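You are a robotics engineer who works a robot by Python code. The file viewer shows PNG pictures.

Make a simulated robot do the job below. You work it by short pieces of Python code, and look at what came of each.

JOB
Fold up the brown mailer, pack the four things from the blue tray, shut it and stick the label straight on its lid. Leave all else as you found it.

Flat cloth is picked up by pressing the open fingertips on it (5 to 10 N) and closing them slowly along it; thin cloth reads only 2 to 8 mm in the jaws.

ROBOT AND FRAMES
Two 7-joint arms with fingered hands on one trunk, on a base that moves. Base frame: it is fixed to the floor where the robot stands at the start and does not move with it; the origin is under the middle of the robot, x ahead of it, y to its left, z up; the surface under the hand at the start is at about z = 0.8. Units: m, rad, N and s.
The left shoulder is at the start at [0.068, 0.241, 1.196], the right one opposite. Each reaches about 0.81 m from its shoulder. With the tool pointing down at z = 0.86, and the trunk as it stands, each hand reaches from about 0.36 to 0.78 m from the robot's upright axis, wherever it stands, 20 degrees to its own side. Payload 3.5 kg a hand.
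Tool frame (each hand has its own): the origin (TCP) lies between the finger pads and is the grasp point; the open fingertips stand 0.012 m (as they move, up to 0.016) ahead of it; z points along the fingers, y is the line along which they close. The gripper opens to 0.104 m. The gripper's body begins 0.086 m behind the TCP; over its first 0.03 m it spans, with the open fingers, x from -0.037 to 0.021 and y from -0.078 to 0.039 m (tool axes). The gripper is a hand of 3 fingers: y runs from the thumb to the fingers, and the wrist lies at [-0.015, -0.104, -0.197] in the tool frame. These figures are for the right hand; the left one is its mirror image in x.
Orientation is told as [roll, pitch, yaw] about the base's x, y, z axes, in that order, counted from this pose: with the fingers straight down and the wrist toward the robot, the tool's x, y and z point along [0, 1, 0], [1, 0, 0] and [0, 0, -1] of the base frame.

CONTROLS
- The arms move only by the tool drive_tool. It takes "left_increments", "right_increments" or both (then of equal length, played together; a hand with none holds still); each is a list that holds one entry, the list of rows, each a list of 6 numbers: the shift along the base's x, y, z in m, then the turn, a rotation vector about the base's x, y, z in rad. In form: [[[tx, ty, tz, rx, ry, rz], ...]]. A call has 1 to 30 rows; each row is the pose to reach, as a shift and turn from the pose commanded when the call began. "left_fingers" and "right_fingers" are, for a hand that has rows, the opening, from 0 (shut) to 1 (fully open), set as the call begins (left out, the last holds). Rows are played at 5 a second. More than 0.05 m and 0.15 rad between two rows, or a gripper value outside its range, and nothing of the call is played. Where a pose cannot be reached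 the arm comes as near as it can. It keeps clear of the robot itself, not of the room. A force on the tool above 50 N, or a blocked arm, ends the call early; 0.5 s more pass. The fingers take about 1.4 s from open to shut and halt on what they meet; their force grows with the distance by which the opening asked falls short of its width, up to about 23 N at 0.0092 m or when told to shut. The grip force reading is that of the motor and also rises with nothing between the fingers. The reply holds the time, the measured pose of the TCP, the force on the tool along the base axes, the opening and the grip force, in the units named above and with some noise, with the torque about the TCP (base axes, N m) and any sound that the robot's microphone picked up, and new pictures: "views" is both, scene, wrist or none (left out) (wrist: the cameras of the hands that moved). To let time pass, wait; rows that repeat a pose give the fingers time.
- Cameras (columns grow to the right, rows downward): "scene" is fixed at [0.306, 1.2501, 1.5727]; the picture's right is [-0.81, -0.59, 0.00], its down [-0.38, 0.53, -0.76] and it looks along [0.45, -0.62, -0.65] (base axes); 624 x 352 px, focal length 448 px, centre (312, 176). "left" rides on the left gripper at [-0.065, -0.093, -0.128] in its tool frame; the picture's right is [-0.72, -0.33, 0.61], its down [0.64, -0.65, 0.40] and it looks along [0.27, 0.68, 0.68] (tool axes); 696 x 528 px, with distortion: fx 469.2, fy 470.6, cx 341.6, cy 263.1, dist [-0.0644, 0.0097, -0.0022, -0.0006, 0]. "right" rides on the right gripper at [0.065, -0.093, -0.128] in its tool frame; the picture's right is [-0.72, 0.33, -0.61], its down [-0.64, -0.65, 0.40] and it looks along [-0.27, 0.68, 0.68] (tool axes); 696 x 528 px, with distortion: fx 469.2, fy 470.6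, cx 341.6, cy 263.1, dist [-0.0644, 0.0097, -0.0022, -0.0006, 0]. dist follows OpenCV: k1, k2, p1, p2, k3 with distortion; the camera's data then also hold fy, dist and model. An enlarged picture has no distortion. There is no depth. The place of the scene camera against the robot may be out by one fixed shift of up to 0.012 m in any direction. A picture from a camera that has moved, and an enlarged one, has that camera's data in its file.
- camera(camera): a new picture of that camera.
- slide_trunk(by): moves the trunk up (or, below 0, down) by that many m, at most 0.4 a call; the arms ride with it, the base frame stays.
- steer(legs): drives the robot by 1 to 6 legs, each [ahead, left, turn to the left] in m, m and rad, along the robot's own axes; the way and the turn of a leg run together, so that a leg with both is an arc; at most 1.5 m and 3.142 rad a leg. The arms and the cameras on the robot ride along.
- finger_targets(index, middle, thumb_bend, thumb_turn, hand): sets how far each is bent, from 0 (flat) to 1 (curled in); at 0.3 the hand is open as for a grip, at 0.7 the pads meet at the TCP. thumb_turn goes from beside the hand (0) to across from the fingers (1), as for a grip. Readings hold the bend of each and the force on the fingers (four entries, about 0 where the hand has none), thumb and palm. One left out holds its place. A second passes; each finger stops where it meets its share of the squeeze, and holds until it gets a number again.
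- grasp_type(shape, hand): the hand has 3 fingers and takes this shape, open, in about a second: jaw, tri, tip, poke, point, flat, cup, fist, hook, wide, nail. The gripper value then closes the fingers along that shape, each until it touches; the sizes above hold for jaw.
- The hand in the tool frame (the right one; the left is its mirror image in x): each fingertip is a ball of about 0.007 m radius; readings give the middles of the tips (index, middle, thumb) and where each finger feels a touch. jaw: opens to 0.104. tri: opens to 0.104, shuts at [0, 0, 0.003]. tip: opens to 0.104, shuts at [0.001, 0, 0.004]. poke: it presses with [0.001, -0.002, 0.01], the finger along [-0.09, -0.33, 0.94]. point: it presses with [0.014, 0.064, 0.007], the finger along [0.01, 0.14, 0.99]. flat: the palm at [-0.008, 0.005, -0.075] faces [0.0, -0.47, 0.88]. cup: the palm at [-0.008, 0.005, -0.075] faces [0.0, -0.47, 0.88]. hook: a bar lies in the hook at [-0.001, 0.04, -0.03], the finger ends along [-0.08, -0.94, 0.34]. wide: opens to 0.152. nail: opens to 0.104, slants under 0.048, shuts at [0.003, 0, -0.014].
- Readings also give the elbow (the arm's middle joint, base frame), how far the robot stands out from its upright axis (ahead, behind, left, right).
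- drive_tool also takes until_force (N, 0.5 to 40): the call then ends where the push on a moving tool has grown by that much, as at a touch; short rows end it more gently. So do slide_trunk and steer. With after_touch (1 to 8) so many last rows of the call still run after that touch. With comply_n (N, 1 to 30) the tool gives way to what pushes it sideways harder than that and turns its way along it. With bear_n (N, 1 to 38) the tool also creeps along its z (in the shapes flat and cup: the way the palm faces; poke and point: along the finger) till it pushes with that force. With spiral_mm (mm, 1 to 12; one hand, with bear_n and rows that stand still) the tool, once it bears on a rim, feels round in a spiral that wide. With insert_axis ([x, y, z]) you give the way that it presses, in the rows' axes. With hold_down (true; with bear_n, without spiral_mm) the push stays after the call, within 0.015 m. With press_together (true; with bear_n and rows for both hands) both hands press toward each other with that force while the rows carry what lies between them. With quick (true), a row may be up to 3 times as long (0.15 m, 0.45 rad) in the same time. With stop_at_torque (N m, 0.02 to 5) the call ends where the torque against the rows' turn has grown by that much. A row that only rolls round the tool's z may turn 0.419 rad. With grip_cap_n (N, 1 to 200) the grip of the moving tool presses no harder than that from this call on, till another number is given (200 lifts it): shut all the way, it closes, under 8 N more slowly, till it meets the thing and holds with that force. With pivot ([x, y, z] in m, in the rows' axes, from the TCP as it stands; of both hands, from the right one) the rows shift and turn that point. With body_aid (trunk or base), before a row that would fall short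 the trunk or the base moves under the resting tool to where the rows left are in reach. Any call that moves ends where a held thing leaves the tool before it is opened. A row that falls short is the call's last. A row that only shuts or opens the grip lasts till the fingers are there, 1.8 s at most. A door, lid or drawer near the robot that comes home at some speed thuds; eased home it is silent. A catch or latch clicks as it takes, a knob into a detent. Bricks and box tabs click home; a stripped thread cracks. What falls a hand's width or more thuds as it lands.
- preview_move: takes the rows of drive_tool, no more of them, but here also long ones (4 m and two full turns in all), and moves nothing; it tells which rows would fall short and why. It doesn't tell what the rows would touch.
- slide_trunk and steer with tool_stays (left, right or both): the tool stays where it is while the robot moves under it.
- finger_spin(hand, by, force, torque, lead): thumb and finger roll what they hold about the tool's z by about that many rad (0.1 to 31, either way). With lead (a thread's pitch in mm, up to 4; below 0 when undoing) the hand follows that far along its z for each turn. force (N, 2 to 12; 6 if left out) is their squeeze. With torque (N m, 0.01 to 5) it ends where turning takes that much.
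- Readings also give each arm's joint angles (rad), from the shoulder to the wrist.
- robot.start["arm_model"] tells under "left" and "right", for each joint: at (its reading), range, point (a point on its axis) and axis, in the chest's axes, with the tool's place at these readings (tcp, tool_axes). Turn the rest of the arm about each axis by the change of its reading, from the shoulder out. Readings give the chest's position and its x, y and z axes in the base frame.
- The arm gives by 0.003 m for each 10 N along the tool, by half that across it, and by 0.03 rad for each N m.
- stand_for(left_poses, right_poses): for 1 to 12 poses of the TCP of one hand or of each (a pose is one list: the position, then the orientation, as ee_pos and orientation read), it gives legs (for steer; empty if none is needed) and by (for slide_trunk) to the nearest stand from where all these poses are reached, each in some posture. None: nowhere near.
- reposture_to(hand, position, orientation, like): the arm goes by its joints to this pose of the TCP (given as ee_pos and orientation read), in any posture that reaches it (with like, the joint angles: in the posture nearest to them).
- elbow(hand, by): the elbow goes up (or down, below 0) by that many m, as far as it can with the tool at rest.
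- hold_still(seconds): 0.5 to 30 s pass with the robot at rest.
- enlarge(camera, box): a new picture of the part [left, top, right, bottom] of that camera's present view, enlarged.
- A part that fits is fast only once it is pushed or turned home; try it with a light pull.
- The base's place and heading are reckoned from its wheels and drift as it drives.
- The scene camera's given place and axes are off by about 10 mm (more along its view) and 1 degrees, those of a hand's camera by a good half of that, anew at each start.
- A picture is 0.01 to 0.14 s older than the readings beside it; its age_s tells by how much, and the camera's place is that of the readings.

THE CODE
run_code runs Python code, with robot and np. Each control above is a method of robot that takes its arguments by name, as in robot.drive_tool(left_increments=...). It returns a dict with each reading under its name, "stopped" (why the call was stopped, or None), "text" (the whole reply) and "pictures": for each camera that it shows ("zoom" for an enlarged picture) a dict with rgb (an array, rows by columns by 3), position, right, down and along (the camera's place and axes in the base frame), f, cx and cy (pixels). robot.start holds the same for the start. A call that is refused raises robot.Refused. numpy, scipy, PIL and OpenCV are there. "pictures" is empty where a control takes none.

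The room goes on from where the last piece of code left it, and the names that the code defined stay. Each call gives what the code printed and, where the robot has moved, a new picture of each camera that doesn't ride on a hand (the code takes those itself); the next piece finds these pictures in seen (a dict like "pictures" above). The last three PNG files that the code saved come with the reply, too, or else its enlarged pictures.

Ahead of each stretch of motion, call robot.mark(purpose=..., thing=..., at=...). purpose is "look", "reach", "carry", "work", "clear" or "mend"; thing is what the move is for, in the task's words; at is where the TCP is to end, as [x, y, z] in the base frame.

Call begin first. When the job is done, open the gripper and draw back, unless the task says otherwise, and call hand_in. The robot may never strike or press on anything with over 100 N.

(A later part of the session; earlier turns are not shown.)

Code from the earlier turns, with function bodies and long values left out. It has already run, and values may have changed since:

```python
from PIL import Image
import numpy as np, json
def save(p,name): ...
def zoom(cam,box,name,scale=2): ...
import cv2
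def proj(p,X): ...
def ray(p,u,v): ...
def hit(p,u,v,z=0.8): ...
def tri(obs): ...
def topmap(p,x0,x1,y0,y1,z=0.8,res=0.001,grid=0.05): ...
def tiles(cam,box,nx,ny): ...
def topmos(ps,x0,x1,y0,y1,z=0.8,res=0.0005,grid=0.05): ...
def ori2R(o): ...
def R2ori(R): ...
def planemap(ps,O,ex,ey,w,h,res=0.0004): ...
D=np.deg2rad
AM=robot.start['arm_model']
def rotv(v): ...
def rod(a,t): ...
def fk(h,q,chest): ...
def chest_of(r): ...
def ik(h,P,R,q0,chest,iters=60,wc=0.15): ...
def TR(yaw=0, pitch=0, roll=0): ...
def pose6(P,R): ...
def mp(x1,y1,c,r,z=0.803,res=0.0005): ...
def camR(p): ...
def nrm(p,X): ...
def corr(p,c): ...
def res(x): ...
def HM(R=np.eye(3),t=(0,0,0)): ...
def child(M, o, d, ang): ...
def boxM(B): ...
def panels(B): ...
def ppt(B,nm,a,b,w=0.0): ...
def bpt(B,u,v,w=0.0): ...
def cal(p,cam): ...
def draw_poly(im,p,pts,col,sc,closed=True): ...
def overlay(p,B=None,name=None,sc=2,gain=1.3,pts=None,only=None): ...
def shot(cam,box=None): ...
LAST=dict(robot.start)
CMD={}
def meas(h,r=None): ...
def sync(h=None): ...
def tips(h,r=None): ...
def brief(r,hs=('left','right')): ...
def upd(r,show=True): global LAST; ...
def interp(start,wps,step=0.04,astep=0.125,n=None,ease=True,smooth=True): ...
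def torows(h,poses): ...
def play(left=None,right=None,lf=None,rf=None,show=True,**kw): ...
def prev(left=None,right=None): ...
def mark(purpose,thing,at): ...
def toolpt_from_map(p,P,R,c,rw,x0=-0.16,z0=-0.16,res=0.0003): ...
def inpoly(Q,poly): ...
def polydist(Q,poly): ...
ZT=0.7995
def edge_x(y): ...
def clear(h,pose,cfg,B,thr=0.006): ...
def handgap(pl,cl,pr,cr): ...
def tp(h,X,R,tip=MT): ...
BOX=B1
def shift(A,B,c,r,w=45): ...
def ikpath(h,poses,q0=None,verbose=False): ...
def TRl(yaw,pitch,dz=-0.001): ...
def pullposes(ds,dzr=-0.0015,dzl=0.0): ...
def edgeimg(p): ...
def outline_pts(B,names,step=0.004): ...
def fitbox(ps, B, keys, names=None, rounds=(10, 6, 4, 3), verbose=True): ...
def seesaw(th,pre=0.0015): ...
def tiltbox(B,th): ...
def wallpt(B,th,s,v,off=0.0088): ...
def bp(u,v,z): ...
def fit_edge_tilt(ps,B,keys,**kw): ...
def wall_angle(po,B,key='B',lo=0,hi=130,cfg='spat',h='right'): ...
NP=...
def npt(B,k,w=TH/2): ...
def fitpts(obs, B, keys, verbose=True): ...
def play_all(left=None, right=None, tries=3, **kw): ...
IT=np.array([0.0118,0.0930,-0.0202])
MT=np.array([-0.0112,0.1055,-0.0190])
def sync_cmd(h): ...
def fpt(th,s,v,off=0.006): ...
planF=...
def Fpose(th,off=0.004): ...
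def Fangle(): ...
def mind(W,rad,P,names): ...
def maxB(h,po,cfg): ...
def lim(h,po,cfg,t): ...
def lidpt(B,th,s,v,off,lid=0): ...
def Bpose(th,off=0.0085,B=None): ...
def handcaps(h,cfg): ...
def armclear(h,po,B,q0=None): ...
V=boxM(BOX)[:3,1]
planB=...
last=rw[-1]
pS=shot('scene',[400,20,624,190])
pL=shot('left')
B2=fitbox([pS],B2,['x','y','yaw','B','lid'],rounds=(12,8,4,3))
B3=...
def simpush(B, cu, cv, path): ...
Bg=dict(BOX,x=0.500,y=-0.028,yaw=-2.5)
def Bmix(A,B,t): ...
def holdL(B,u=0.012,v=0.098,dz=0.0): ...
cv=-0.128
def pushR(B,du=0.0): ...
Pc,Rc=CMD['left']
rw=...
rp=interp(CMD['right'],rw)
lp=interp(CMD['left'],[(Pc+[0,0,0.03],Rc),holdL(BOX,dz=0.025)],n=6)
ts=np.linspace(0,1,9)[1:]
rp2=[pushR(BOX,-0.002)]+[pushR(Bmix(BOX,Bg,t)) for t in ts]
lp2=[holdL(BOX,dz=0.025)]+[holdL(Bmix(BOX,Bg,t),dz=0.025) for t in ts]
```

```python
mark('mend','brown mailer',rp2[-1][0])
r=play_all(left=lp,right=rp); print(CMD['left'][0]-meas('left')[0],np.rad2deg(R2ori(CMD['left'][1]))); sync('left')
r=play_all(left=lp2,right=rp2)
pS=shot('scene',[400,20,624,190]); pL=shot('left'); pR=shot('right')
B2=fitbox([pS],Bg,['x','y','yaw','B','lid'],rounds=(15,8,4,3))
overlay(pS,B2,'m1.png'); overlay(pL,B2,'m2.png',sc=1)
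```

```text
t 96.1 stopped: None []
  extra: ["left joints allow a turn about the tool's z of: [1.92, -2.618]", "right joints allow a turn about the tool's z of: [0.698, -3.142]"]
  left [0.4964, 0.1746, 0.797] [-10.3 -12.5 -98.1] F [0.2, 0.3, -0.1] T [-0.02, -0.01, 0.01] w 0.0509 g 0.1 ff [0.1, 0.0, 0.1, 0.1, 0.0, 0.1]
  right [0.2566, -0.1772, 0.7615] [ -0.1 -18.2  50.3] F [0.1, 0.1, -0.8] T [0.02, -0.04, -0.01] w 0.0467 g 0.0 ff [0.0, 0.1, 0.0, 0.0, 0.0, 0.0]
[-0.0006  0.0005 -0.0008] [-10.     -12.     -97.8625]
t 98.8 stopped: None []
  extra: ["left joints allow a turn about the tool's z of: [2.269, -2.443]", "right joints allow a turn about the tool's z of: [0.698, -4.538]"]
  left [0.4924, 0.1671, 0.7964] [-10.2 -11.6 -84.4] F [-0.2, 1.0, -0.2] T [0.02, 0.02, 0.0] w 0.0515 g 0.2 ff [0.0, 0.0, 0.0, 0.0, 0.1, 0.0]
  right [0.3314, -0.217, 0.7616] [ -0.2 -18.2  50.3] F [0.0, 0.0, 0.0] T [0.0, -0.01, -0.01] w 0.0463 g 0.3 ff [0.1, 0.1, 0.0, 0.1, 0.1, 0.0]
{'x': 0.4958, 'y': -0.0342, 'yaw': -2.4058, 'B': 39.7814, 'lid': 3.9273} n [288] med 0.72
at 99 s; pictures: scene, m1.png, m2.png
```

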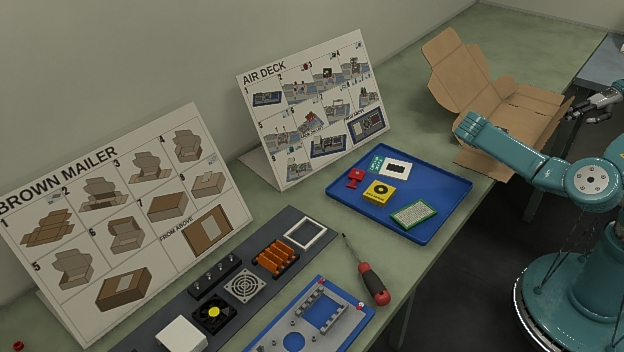

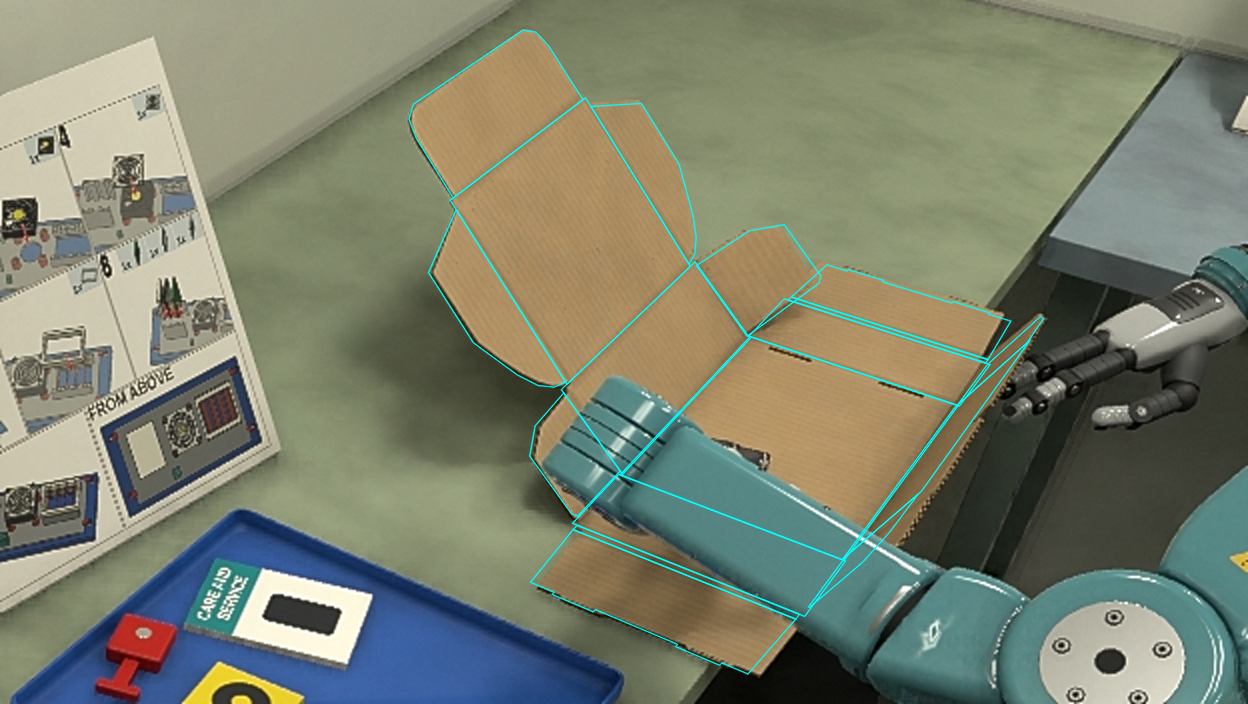

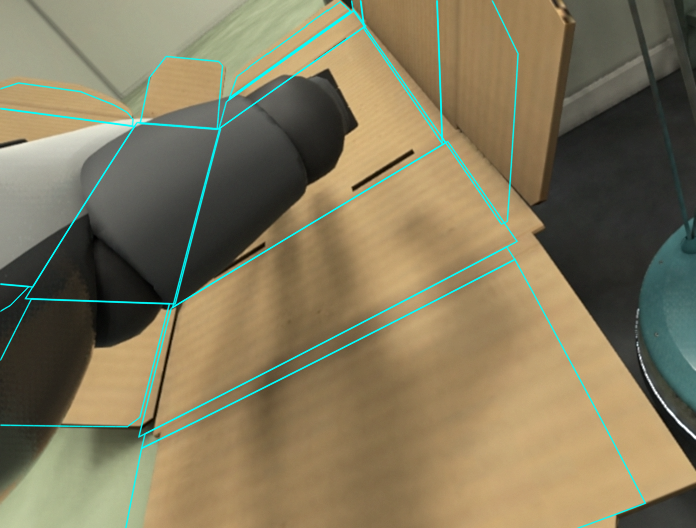

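```python
import inspect
print(NP); print(planB); print(planF); print(MT,IT)
pS=shot('scene'); pL=shot('left'); pR=shot('right')
overlay(pS,B2,'s.png',2); overlay(pL,B2,'l.png',1.6); overlay(pR,B2,'r.png',1.6)
```

```text
{'sFL': ('base', -0.0423, 0.1167), 'sBL': ('base', 0.0423, 0.1167), 'sFR': ('base', -0.0423, -0.1167), 'sBR': ('base', 0.0423, -0.1167), 'cBL': ('base', 0.08, 0.122), 'cBR': ('base', 0.08, -0.122), 'cFL': ('base', -0.08, 0.122), 'cFR': ('base', -0.08, -0.122), 'BtL': ('B', 0.0755, 0.1208), 'BtR': ('B', 0.0755, -0.1208), 'FtL': ('F', 0.0753, -0.1208), 'FtR': ('F', 0.0753, 0.1208), 'notch': ('F', 0.0753, 0), 'lidL': ('lid', 0.157, 0.1115), 'lidR': ('lid', 0.157, -0.1115), 'flapL': ('flap', 0.064, 0.101), 'flapR': ('flap', 0.064, -0.101), 'wL1': ('wL', 0.0666, -0.126), 'wL2': ('wL', 0.0666, -0.068), 'wR1': ('wR', 0.0666, 0.126), 'wR2': ('wR', 0.0666, 0.068), 'eFL1': ('eFL', 0.0745, 0.057), 'eFL2': ('eFL', 0.0495, 0.0697), 'eFL3': ('eFL', 0.0745, 0.007), 'eFR1': ('eFR', 0.0745, -0.057), 'eFR2': ('eFR', 0.0495, -0.0697), 'eFR3': ('eFR', 0.0745, -0.007), 'eBL1': ('eBL', 0.0745, -0.057), 'eBL2': ('eBL', 0.0495, -0.0697), 'eBL3': ('eBL', 0.0745, -0.007), 'eBR1': ('eBR', 0.0745, 0.057), 'eBR2': ('eBR', 0.0495, 0.0697), 'eBR3': ('eBR', 0.0745, 0.007), 'sLf': ('sL', 0.0762, 0.081), 'sLb': ('sL', 0.0762, -0.081), 'iLf': ('iL', 0.0728, 0.074), 'iLb': ('iL', 0.0728, -0.074), 'sRf': ('sR', 0.0762, -0.081), 'sRb': ('sR', 0.0762, 0.081), 'iRf': ('iR', 0.0728, -0.074), 'iRb': ('iR', 0.0728, 0.074)}
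[(30, 0.135, -0.155, 95, 12, -4, 0), (45, 0.135, -0.152, 105, 14, -8, 2), (56, 0.135, -0.145, 118, 15, -14, 3), (66, 0.135, -0.115, 128, 17, -20, 4), (76, 0.13, -0.06, 131, 17, -20, 6), (90, 0.12, 0.0, 129, 14, -17, 8), (100, 0.118, 0.05, 127, 14, -16, 10)]
[(-10, 0.062, 60, 20, -0.045), (0, 0.062, 60, 20, -0.045), (20, 0.062, 60, 21, -0.045), (45, 0.062, 60, 22, -0.045), (70, 0.062, 60, 21, -0.045), (90, 0.062, 60, 18, -0.048), (120, 0.062, 62, 8, -0.055), (150, 0.062, 66, -3, -0.062), (170, 0.062, 68, -8, -0.065)]
[-0.0112  0.1055 -0.019 ] [ 0.0118  0.093  -0.0202]
at 99 s; pictures: s.png, l.png, r.png
```

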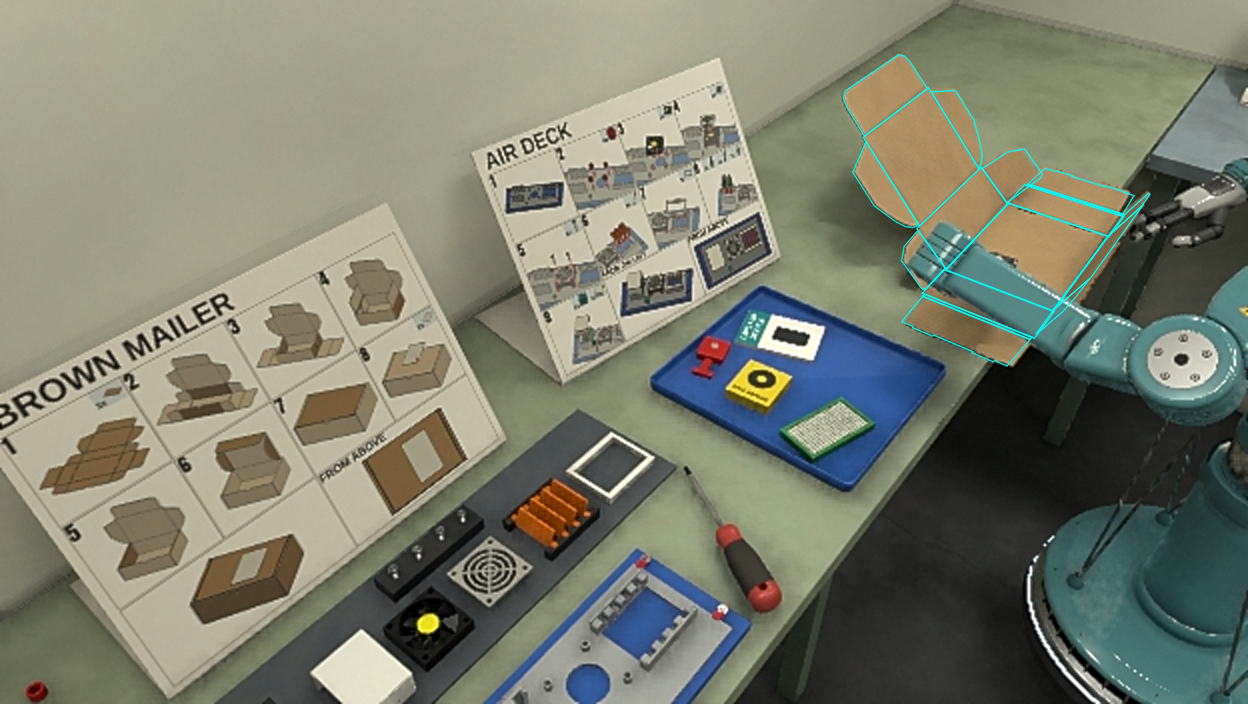

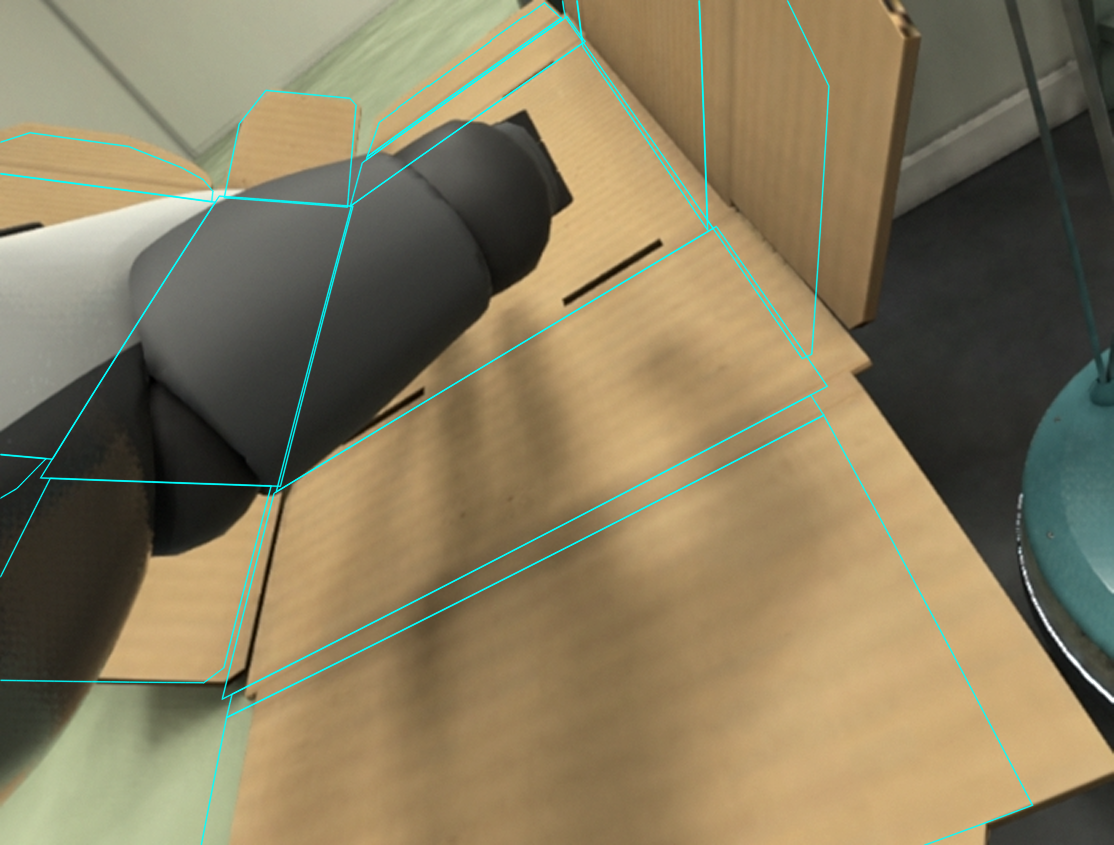

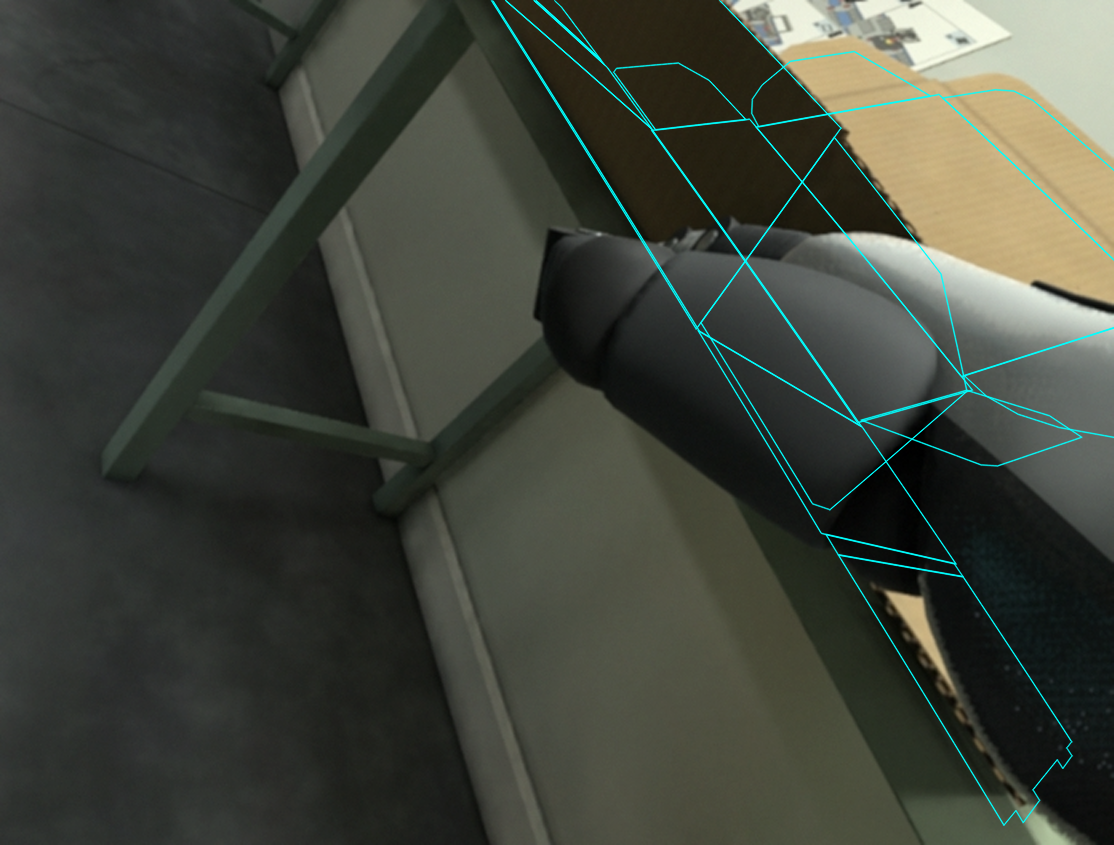

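```python
obsL={'sFL':(613,272),'sFR':(528,78),'sLf':(870,365),'iLf':(1114,772),'sLb':(247,698),'cBL':(283,490),'cFL':(737,209)}
B3=fitpts([(pL,1.6,obsL)],B2,['x','y','yaw'])
print(B3)
overlay(pS,B3,'s.png',2); overlay(pL,B3,'l.png',1.6)
z=shot('scene',[400,10,600,200]); overlay(z,B3,'z.png',1.5)
```

```text
{'x': 0.491, 'y': -0.0324, 'yaw': -1.2705}
  res {'sFL': 1.2, 'sFR': 3.0, 'sLf': 0.4, 'iLf': 0.7, 'sLb': 0.7, 'cBL': 3.0, 'cFL': 1.0}
{'x': 0.4910307626074138, 'y': -0.03238794574231023, 'yaw': -1.2705380324700841, 'z': 0.801, 'tilt': 0, 'F': 67, 'B': 39.78140360839865, 'lid': 3.927316200143017, 'flap': 0, 'wL': 0, 'wR': 0, 'eFL': 0, 'eFR': 0, 'eBL': 0, 'eBR': 38.101180082244085, 'sL': 0, 'sR': 0, 'iL': 0, 'iR': 0}
at 99 s; pictures: s.png, l.png, z.png
```

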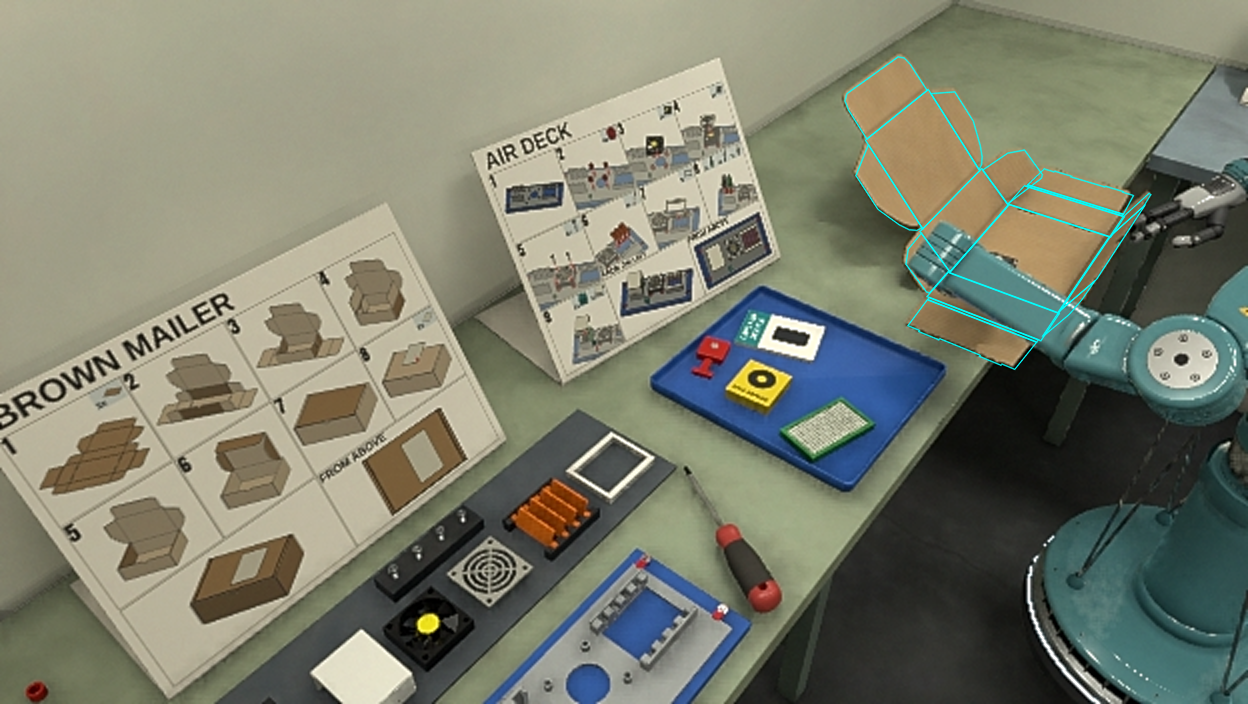

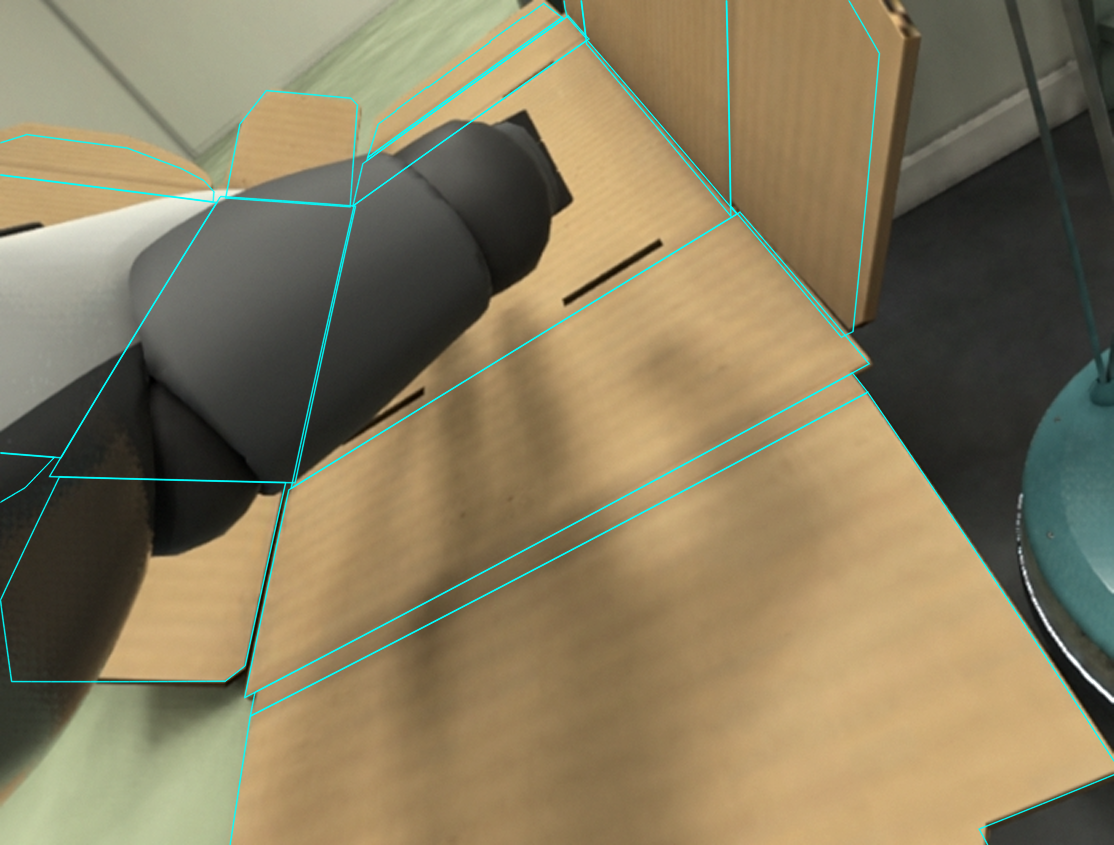

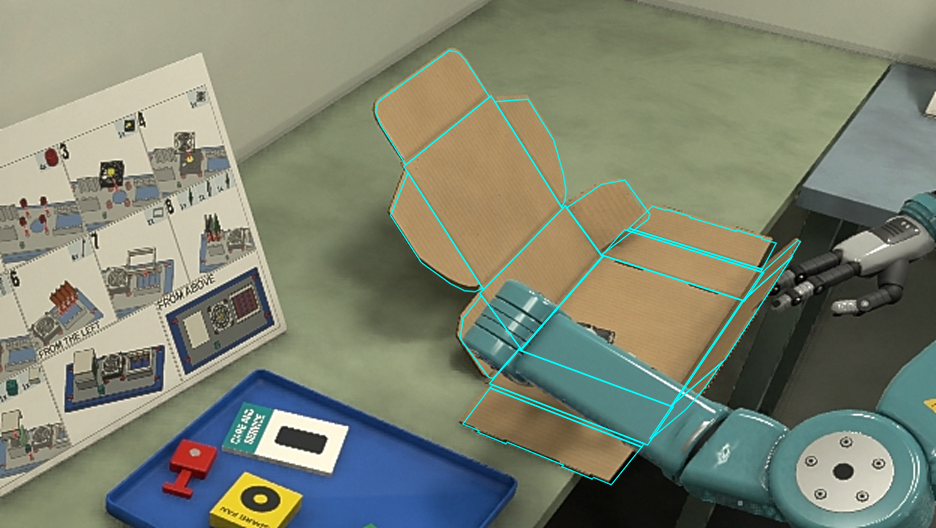

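```python
BOX=dict(B3,x=0.4918,y=-0.0326,yaw=-1.4,F=65.5,B=40,lid=4)
nm,X,rad=handcaps('right','spat')
for n_ in dict.fromkeys(nm):
    i=[k for k in range(len(nm)) if nm[k]==n_]; print(n_,np.round(X[i[0]],3),np.round(X[i[-1]],3),rad[i[0]],len(i))
print({k:LAST[k] for k in LAST if k not in ('text','pictures')})
def view3(B,hands,name,c=None,sc=1300,size=560,extra=None):
    # orthographic top, front and side views of the blank and the hands
    c=np.array(c if c is not None else [B['x']+0.03,B['y'],0.88]); ims=[]
    for ax in ([[0,-1,0],[-1,0,0]],[[0,-1,0],[0,0,-1]],[[1,0,0],[0,0,-1]]):
        A=np.array(ax,float); im=np.full((size,size,3),255,np.uint8); f=lambda X:tuple(np.round((A@(np.array(X)-c))*sc+size/2).astype(int).tolist())
        cv2.line(im,f([edge_x(-0.6),-0.6,ZT]),f([edge_x(0.6),0.6,ZT]),(0,150,0),1); cv2.line(im,f([edge_x(0),0,ZT]),f([1.04,0,ZT]),(0,150,0),1)
        for (h,po,cfg,col) in hands:
            nm,X,rad=handcaps(h,cfg); W=X@po[1].T+po[0]
            for w,r in zip(W,rad): cv2.circle(im,f(w),max(1,int(r*sc)),col,1)
        for k,(M,poly) in panels(B).items():
            P=[f((M@[a,b,0,1])[:3]) for a,b in poly]; cv2.polylines(im,[np.array(P,np.int32)],True,(150,80,0),2)
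        for X in (extra or []): cv2.circle(im,f(X),3,(255,0,255),-1)
        ims.append(im)
    Image.fromarray(np.hstack(ims)).save(name)
for th in (120,130,140,145,150,155):
    print(th,[ (u,v,clear('left',holdL(BOX,u,v),'spat',dict(BOX,B=th,lid=5,eBR=0),0.008)) for u,v in ((0.008,0.098),)])
```

```text
index0 [ 0.011  0.03  -0.078] [ 0.012  0.062 -0.048] 0.009 6
index1 [ 0.012  0.062 -0.048] [ 0.012  0.08  -0.032] 0.008 6
index2 [ 0.012  0.08  -0.032] [ 0.012  0.092 -0.02 ] 0.0072 6
middle0 [-0.011  0.032 -0.082] [-0.011  0.072 -0.052] 0.009 6
middle1 [-0.011  0.072 -0.052] [-0.011  0.093 -0.033] 0.008 6
middle2 [-0.011  0.093 -0.033] [-0.011  0.106 -0.02 ] 0.0072 6
thumb0 [ 0.017 -0.03  -0.095] [ 0.038 -0.012 -0.068] 0.018 6
thumb1 [ 0.041 -0.012 -0.068] [ 0.047  0.018 -0.048] 0.012 6
thumb2 [ 0.049  0.018 -0.048] [ 0.042  0.038 -0.042] 0.009 6
palm [-0.012  0.02  -0.088] [ 0.008 -0.05  -0.125] 0.018 14
flange [-0.012 -0.06  -0.15 ] [-0.012 -0.06  -0.15 ] 0.04 1
wrist [-0.015 -0.104 -0.197] [-0.015 -0.104 -0.197] 0.042 1
cam [ 0.067 -0.1   -0.136] [ 0.067 -0.1   -0.136] 0.023 1
{'stopped': None, 't': 98.8, 'left_ee_pos': [0.4924, 0.1671, 0.7964], 'left_orientation': [-0.178, -0.203, -1.473], 'left_contact_force': [-0.2, 1.0, -0.2], 'left_wrist_torque': [0.02, 0.02, 0.0], 'left_gripper_width': 0.0515, 'left_grip_force': 0.2, 'left_shape': 'fingers', 'left_bend': [0.0, 0.0, 0.98, 0.03], 'left_finger forces': [0.0, 0.0, 0.0, 0.0, 0.1, 0.0], 'left_fingertips': [[-0.0116, 0.0961, -0.0249], [0.0107, 0.1069, -0.0187], [-0.0412, 0.0433, -0.0503]], 'left_joint angles': [0.525, 0.677, -0.508, 1.511, 1.609, -1.381, -1.164], 'left_elbow': [0.2568, 0.39, 0.9802], 'right_ee_pos': [0.3314, -0.217, 0.7616], 'right_orientation': [-0.003, -0.317, 0.878], 'right_contact_force': [0.0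, 0.0, 0.0], 'right_wrist_torque': [0.0, -0.01, -0.01], 'right_gripper_width': 0.0463, 'right_grip_force': 0.3, 'right_shape': 'fingers', 'right_bend': [0.04, 0.01, 0.99, 0.18], 'right_finger forces': [0.1, 0.1, 0.0, 0.1, 0.1, 0.0], 'right_fingertips': [[0.0117, 0.0931, -0.0199], [-0.0111, 0.1054, -0.0181], [0.0346, 0.0403, -0.0407]], 'right_joint angles': [-0.637, 0.335, 0.119, 2.238, 1.162, -0.86, -1.126], 'right_elbow': [-0.0342, -0.3733, 0.9738], "left joints allow a turn about the tool's z of": [2.269, -2.443], "right joints allow a turn about the tool's z of": [0.698, -4.538], 'trunk travel left (down, up)': [-0.293, 0.461], 'robot x, y, heading': [0.0704, -0.0329, 0.002], 'stands out': [0.497, 0.24, 0.493, 0.404], 'chest position': [0.1236, -0.0299, 1.1986], 'chest axes': [[0.9911, 0.0009, -0.1328], [-0.0009, 1.0, 0.0], [0.1328, 0.0001, 0.9911]]}
120 [(0.008, 0.098, ['base/middle2+ 1', 'TABLE/middle2 4'])]
130 [(0.008, 0.098, ['base/middle2+ 1', 'TABLE/middle2 4'])]
140 [(0.008, 0.098, ['base/middle2+ 1', 'TABLE/middle2 4'])]
145 [(0.008, 0.098, ['base/middle2+ 1', 'eBL/middle0+ 5', 'wL/middle0+ 5', 'TABLE/middle2 4'])]
150 [(0.008, 0.098, ['base/middle2+ 1', 'B/middle1+ 5', 'eBL/middle0+ 1', 'wL/middle0+ 0', 'TABLE/middle2 4'])]
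155 [(0.008, 0.098, ['base/middle2+ 1', 'B/middle1+ -1', 'eBL/middle1+ -2', 'lid/middle1+ 4', 'wL/index0+ -4', 'TABLE/middle2 4'])]
at 99 s; pictures: none, as the robot has not moved
```

```python
planB=[(30,0.125,-0.150,92,12,-4,0),(42,0.125,-0.150,98,14,-7,2),(52,0.125,-0.143,110,15,-12,3),(62,0.125,-0.118,122,17,-18,5),(74,0.122,-0.06,129,17,-20,7),(86,0.116,0.01,129,14,-17,9),(96,0.110,0.055,127,13,-16,10),
       (110,0.106,0.06,125,10,-14,11),(125,0.102,0.06,120,3,-10,10),(140,0.098,0.055,112,-4,-4,8),(155,0.092,0.045,105,-10,0,4),(165,0.088,0.04,102,-12,0,-6),(176,0.085,0.04,100,-14,0,-22)]
q=LAST['right_joint angles']
for th in (30,36,42,47,52,57,62,68,74,80,86,91,96,103,110,118,125,133,140,148,155,160,165,170,176):
    po,ld=Bpose(th); Bx=dict(BOX,B=th,lid=ld,eBR=38 if th<110 else 0)
    q,e,m,pts=ik('right',po[0],po[1],q,chest_of(LAST),iters=40)
    print(th,np.round(po[0],3),'e%.3f m%.2f'%(e,m),np.round(q,1),clear('right',po,'spat',Bx,0.006),handgap(holdL(BOX,0.008),'spat',po,'spat')[0],armclear('right',po,Bx,q)[1])
po,ld=Bpose(42); view3(dict(BOX,B=42,lid=ld),[('right',po,'spat',(255,0,0)),('left',holdL(BOX,0.008),'spat',(0,0,255))],'a.png',sc=800)
po,ld=Bpose(110); view3(dict(BOX,B=110,lid=ld),[('right',po,'spat',(255,0,0)),('left',holdL(BOX,0.008),'spat',(0,0,255))],'b.png',sc=800)
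po,ld=Bpose(145); view3(dict(BOX,B=145,lid=ld,eBR=0),[('right',po,'spat',(255,0,0)),('left',holdL(BOX,0.008),'spat',(0,0,255))],'c.png',sc=800)
```

```text
30 [ 0.695 -0.274  0.818] e0.027 m0.30 [ 1.2  0.3 -0.4  0.3  1.4 -1.5 -1.9] ['wR/middle1+ -8'] 0.298 (np.float64(0.176), 'wR')
36 [ 0.693 -0.272  0.829] e0.025 m0.30 [ 1.2  0.3 -0.4  0.3  1.4 -1.6 -1.9] ['wR/middle0+ -8'] 0.297 (np.float64(0.169), 'wR')
42 [ 0.69  -0.27   0.839] e0.023 m0.30 [ 1.2  0.3 -0.4  0.3  1.4 -1.6 -2. ] ['wR/index1- -7'] 0.294 (np.float64(0.164), 'wR')
47 [ 0.692 -0.263  0.848] e0.028 m0.30 [ 1.2  0.3 -0.4  0.3  1.4 -1.6 -2. ] ['wR/index1- -8'] 0.289 (np.float64(0.155), 'wR')
52 [ 0.692 -0.255  0.855] e0.032 m0.30 [ 1.3  0.3 -0.4  0.3  1.4 -1.7 -2.1] ['wR/index0- -5'] 0.282 (np.float64(0.146), 'wR')
57 [ 0.692 -0.237  0.862] e0.034 m0.29 [ 1.3  0.3 -0.4  0.3  1.4 -1.7 -2.2] ['wR/index0- -1'] 0.268 (np.float64(0.13), 'wR')
62 [ 0.689 -0.218  0.868] e0.036 m0.25 [ 1.3  0.2 -0.4  0.3  1.4 -1.8 -2.2] ['lid/index2- 3', 'wR/index2- 0'] 0.254 (np.float64(0.113), 'wR')
68 [ 0.681 -0.185  0.873] e0.029 m0.25 [ 1.3  0.2 -0.5  0.3  1.4 -1.8 -2.2] ['lid/index2- 0', 'wR/thumb2- 4'] 0.228 (np.float64(0.085), 'wR')
74 [ 0.673 -0.151  0.877] e0.024 m0.26 [ 1.3  0.1 -0.5  0.3  1.4 -1.7 -2.2] ['lid/index2- 0'] 0.202 (np.float64(0.059), 'wR')
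80 [ 0.66  -0.117  0.879] e0.011 m0.30 [ 1.3  0.1 -0.5  0.3  1.4 -1.7 -2.2] ['lid/index2- 0'] 0.174 (np.float64(0.036), 'wR')
86 [ 0.649 -0.083  0.88 ] e0.001 m0.21 [ 1.3 -0.  -0.6  0.2  1.5 -1.6 -2.2] ['lid/index2- 0'] 0.147 (np.float64(0.027), 'wR')
91 [ 0.638 -0.062  0.878] e0.000 m0.43 [ 1.2  0.1 -0.7  0.6  1.6 -1.6 -2. ] ['lid/index2- 0'] 0.129 (np.float64(0.018), 'wR')
96 [ 0.628 -0.04   0.875] e0.000 m0.48 [ 1.2  0.1 -0.8  0.7  1.6 -1.5 -1.9] ['lid/index2- -0'] 0.111 (np.float64(0.014), 'wR')
103 [ 0.615 -0.039  0.873] e0.000 m0.56 [ 1.2  0.2 -0.9  0.9  1.7 -1.5 -1.8] ['lid/index2- -0'] 0.101 (np.float64(0.023), 'wR')
110 [ 0.602 -0.039  0.87 ] e0.000 m0.61 [ 1.1  0.2 -1.   1.   1.7 -1.4 -1.7] ['lid/index2- -0'] 0.091 (np.float64(0.037), 'wR')
118 [ 0.587 -0.043  0.868] e0.000 m0.67 [ 1.1  0.3 -1.   1.2  1.7 -1.3 -1.5] ['lid/index2- -0'] 0.079 (np.float64(0.058), 'wR')
125 [ 0.575 -0.047  0.865] e0.000 m0.71 [ 1.1  0.3 -1.1  1.3  1.6 -1.3 -1.4] ['lid/index2- -0'] 0.068 (np.float64(0.078), 'wR')
133 [ 0.559 -0.055  0.86 ] e0.000 m0.74 [ 1.2  0.4 -1.2  1.4  1.6 -1.3 -1.2] ['lid/index2- -0'] 0.058 (np.float64(0.102), 'wR')
140 [ 0.546 -0.061  0.856] e0.000 m0.75 [ 1.2  0.4 -1.2  1.4  1.5 -1.3 -1.1] ['lid/index2- 0'] 0.049 (np.float64(0.122), 'wR')
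148 [ 0.535 -0.07   0.849] e0.000 m0.76 [ 1.2  0.4 -1.3  1.5  1.5 -1.2 -0.9] ['lid/index2- 0'] 0.041 (np.float64(0.143), 'wR')
155 [ 0.526 -0.077  0.843] e0.000 m0.77 [ 1.2  0.4 -1.3  1.5  1.5 -1.2 -0.8] ['B/middle2- 5', 'lid/index2- 0'] 0.035 (np.float64(0.16), 'wR')
160 [ 0.523 -0.081  0.838] e0.000 m0.79 [ 1.2  0.4 -1.4  1.6  1.4 -1.2 -0.8] ['B/middle2- 4', 'lid/index2- 0'] 0.033 (np.float64(0.163), 'wR')
165 [ 0.52  -0.084  0.833] e0.000 m0.80 [ 1.2  0.5 -1.4  1.6  1.4 -1.2 -0.7] ['B/middle2- 4', 'lid/index2- 0'] 0.032 (np.float64(0.167), 'wR')
170 [ 0.519 -0.084  0.827] e0.000 m0.81 [ 1.2  0.4 -1.4  1.6  1.4 -1.2 -0.7] ['B/middle2- 3', 'lid/index2- 0'] 0.03 (np.float64(0.166), 'wR')
176 [ 0.519 -0.085  0.821] e0.000 m0.82 [ 1.2  0.4 -1.4  1.6  1.4 -1.2 -0.7] ['base/middle2+ 5', 'B/middle2- 1', 'lid/index2- 0'] 0.029 (np.float64(0.163), 'eFR')
at 99 s; pictures: a.png, b.png, c.png
```

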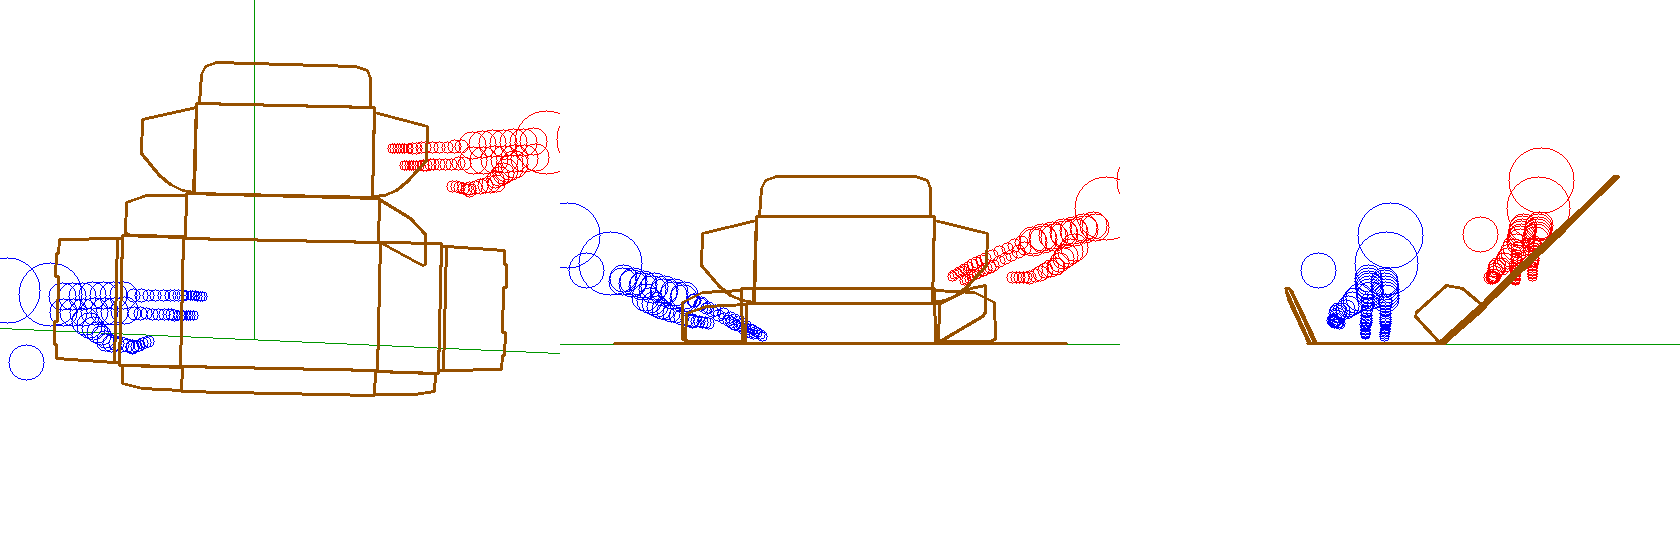

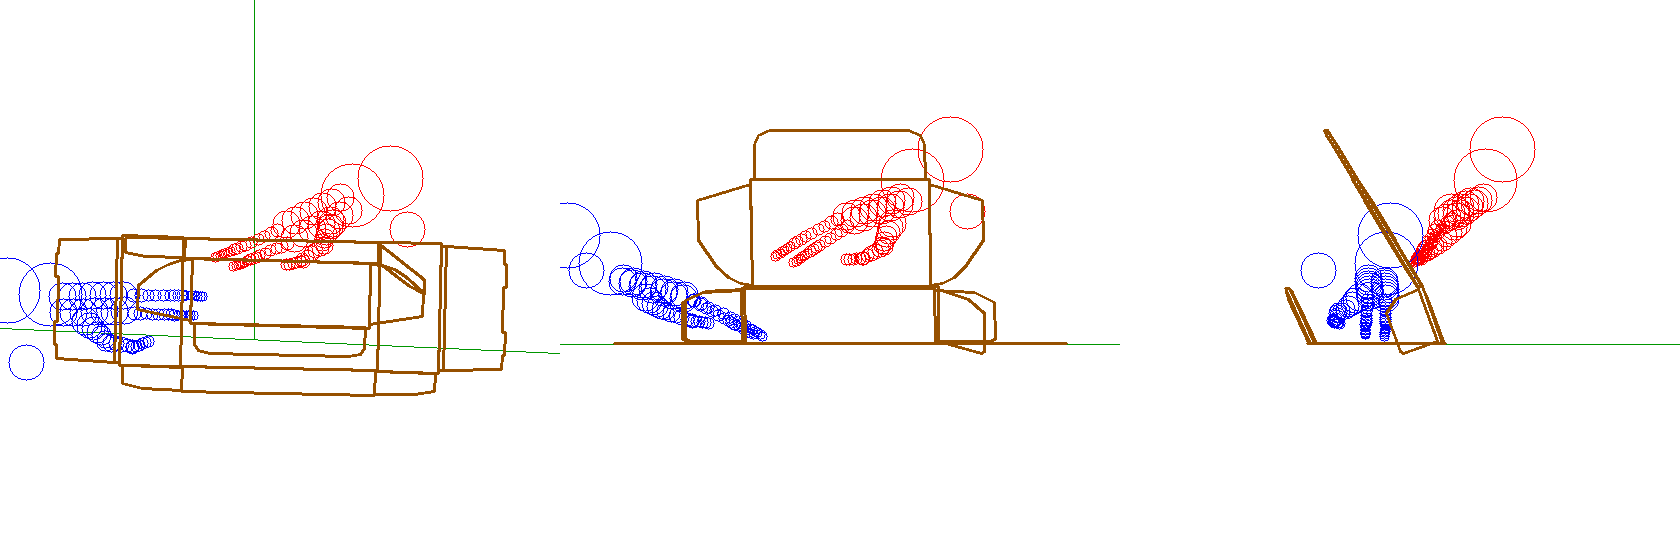

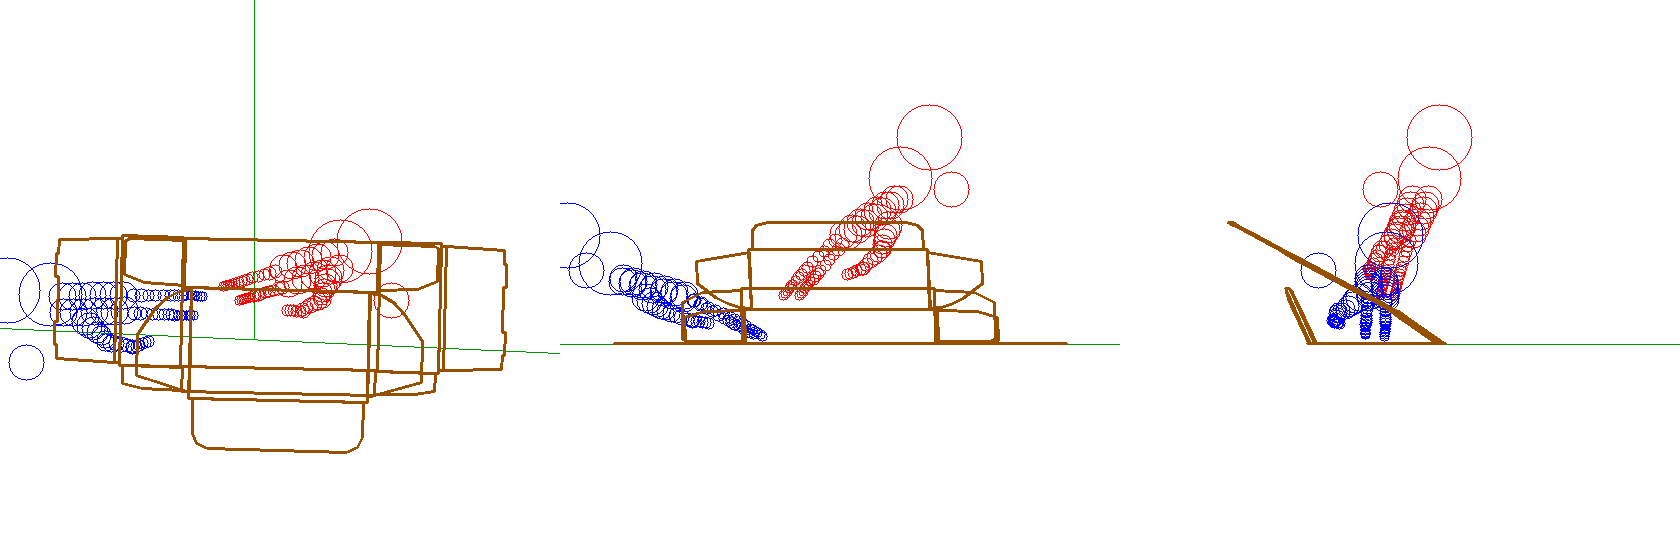

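```python
def lid_angle(po,B,h='right',cfg='spat',keys=('lid','wR','B'),lid=3):
    # smallest wall angle at which the hand lies wholly behind the lid
    nm,X,rad=handcaps(h,cfg); W=X@po[1].T+po[0]; last=None
    for t in np.arange(178,20,-1.0):
        P=panels(dict(B,B=t,lid=lid))
        for k in keys:
            M,poly=P[k]; Q=(W-M[:3,3])@M[:3,:3]; d=polydist(Q,poly)-rad; i=d.argmin()
            if d[i]<0: return t+1,k,nm[i],np.round(Q[i],3)
    return 20,None,None,None
def hp(u,v,w,yaw,pit,ro,h='right',tip=MT,B=None):
    B=B or BOX; return tp(h,bpt(B,u,v,w),TR(yaw+B['yaw'],pit,ro),tip)
q=LAST['right_joint angles']
cand=[(0.175,-0.20,0.035,85,16,-5),(0.175,-0.17,0.035,85,16,-5),(0.175,-0.14,0.035,87,16,-5),(0.175,-0.135,0.05,88,16,-6),(0.168,-0.135,0.07,90,16,-8),(0.155,-0.135,0.09,94,16,-10),(0.14,-0.13,0.10,100,16,-13),(0.125,-0.11,0.105,108,16,-16),(0.115,-0.06,0.105,118,15,-17),(0.105,0.0,0.105,125,14,-17),(0.095,0.05,0.105,127,13,-16)]
for c in cand:
    po=hp(*c); q,e,m,pts=ik('right',po[0],po[1],q,chest_of(LAST),iters=40); a=lid_angle(po,BOX)
    Bx=dict(BOX,B=max(a[0],40),lid=3)
    print(c,'e%.3f m%.2f el %.2f'%(e,m,q[3]),a,clear('right',po,'spat',Bx,0.008),armclear('right',po,Bx,q)[1])
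print(np.round(AM['right']['range'],2))
```

```text
(0.175, -0.2, 0.035, 85, 16, -5) e0.000 m0.38 el 0.41 (20, None, None, None) [] (np.float64(0.176), 'iR')
(0.175, -0.17, 0.035, 85, 16, -5) e0.000 m0.57 el 0.62 (20, None, None, None) [] (np.float64(0.158), 'iR')
(0.175, -0.14, 0.035, 87, 16, -5) e0.000 m0.59 el 0.63 (np.float64(30.0), 'wR', 'middle1', array([ 0.044,  0.027, -0.007])) [] (np.float64(0.143), 'iR')
(0.175, -0.135, 0.05, 88, 16, -6) e0.000 m0.60 el 0.72 (np.float64(40.0), 'wR', 'middle1', array([ 0.054,  0.037, -0.007])) ['wR/middle1- 1'] (np.float64(0.152), 'iR')
(0.168, -0.135, 0.07, 90, 16, -8) e0.000 m0.60 el 0.86 (np.float64(50.0), 'wR', 'middle1', array([ 0.06 ,  0.047, -0.007])) ['wR/index2- 1'] (np.float64(0.166), 'wR')
(0.155, -0.135, 0.09, 94, 16, -10) e0.000 m0.58 el 0.94 (np.float64(63.0), 'wR', 'index2', array([ 0.043,  0.025, -0.007])) ['wR/index2- 0'] (np.float64(0.16), 'wR')
(0.14, -0.13, 0.1, 100, 16, -13) e0.000 m0.55 el 0.96 (np.float64(72.0), 'wR', 'index2', array([ 0.046,  0.03 , -0.007])) ['wR/index2- 0'] (np.float64(0.155), 'wR')
(0.125, -0.11, 0.105, 108, 16, -16) e0.000 m0.52 el 0.92 (np.float64(79.0), 'wR', 'index2', array([ 0.016,  0.024, -0.007])) ['wR/index2- 1'] (np.float64(0.137), 'wR')
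(0.115, -0.06, 0.105, 118, 15, -17) e0.000 m0.47 el 0.73 (np.float64(86.0), 'wR', 'thumb2', array([ 0.035,  0.019, -0.008])) ['lid/index2- 6', 'wR/thumb2- 1'] (np.float64(0.087), 'wR')
(0.105, 0.0, 0.105, 125, 14, -17) e0.000 m0.46 el 0.52 (np.float64(87.0), 'lid', 'index2', array([ 0.021, -0.022, -0.007])) ['lid/index2- 0', 'wR/thumb2- 7'] (np.float64(0.031), 'wR')
(0.095, 0.05, 0.105, 127, 13, -16) e0.000 m0.43 el 0.46 (np.float64(93.0), 'lid', 'index2', array([ 0.021,  0.027, -0.008])) ['lid/index2- 1'] (np.float64(0.01), 'wR')
[[-1.15  2.97]
 [-0.4   2.57]
 [-2.57  2.57]
 [ 0.03  2.51]
 [-2.86  2.86]
 [-2.01  2.01]
 [-3.    3.  ]]
at 99 s; pictures: none, as the robot has not moved
```

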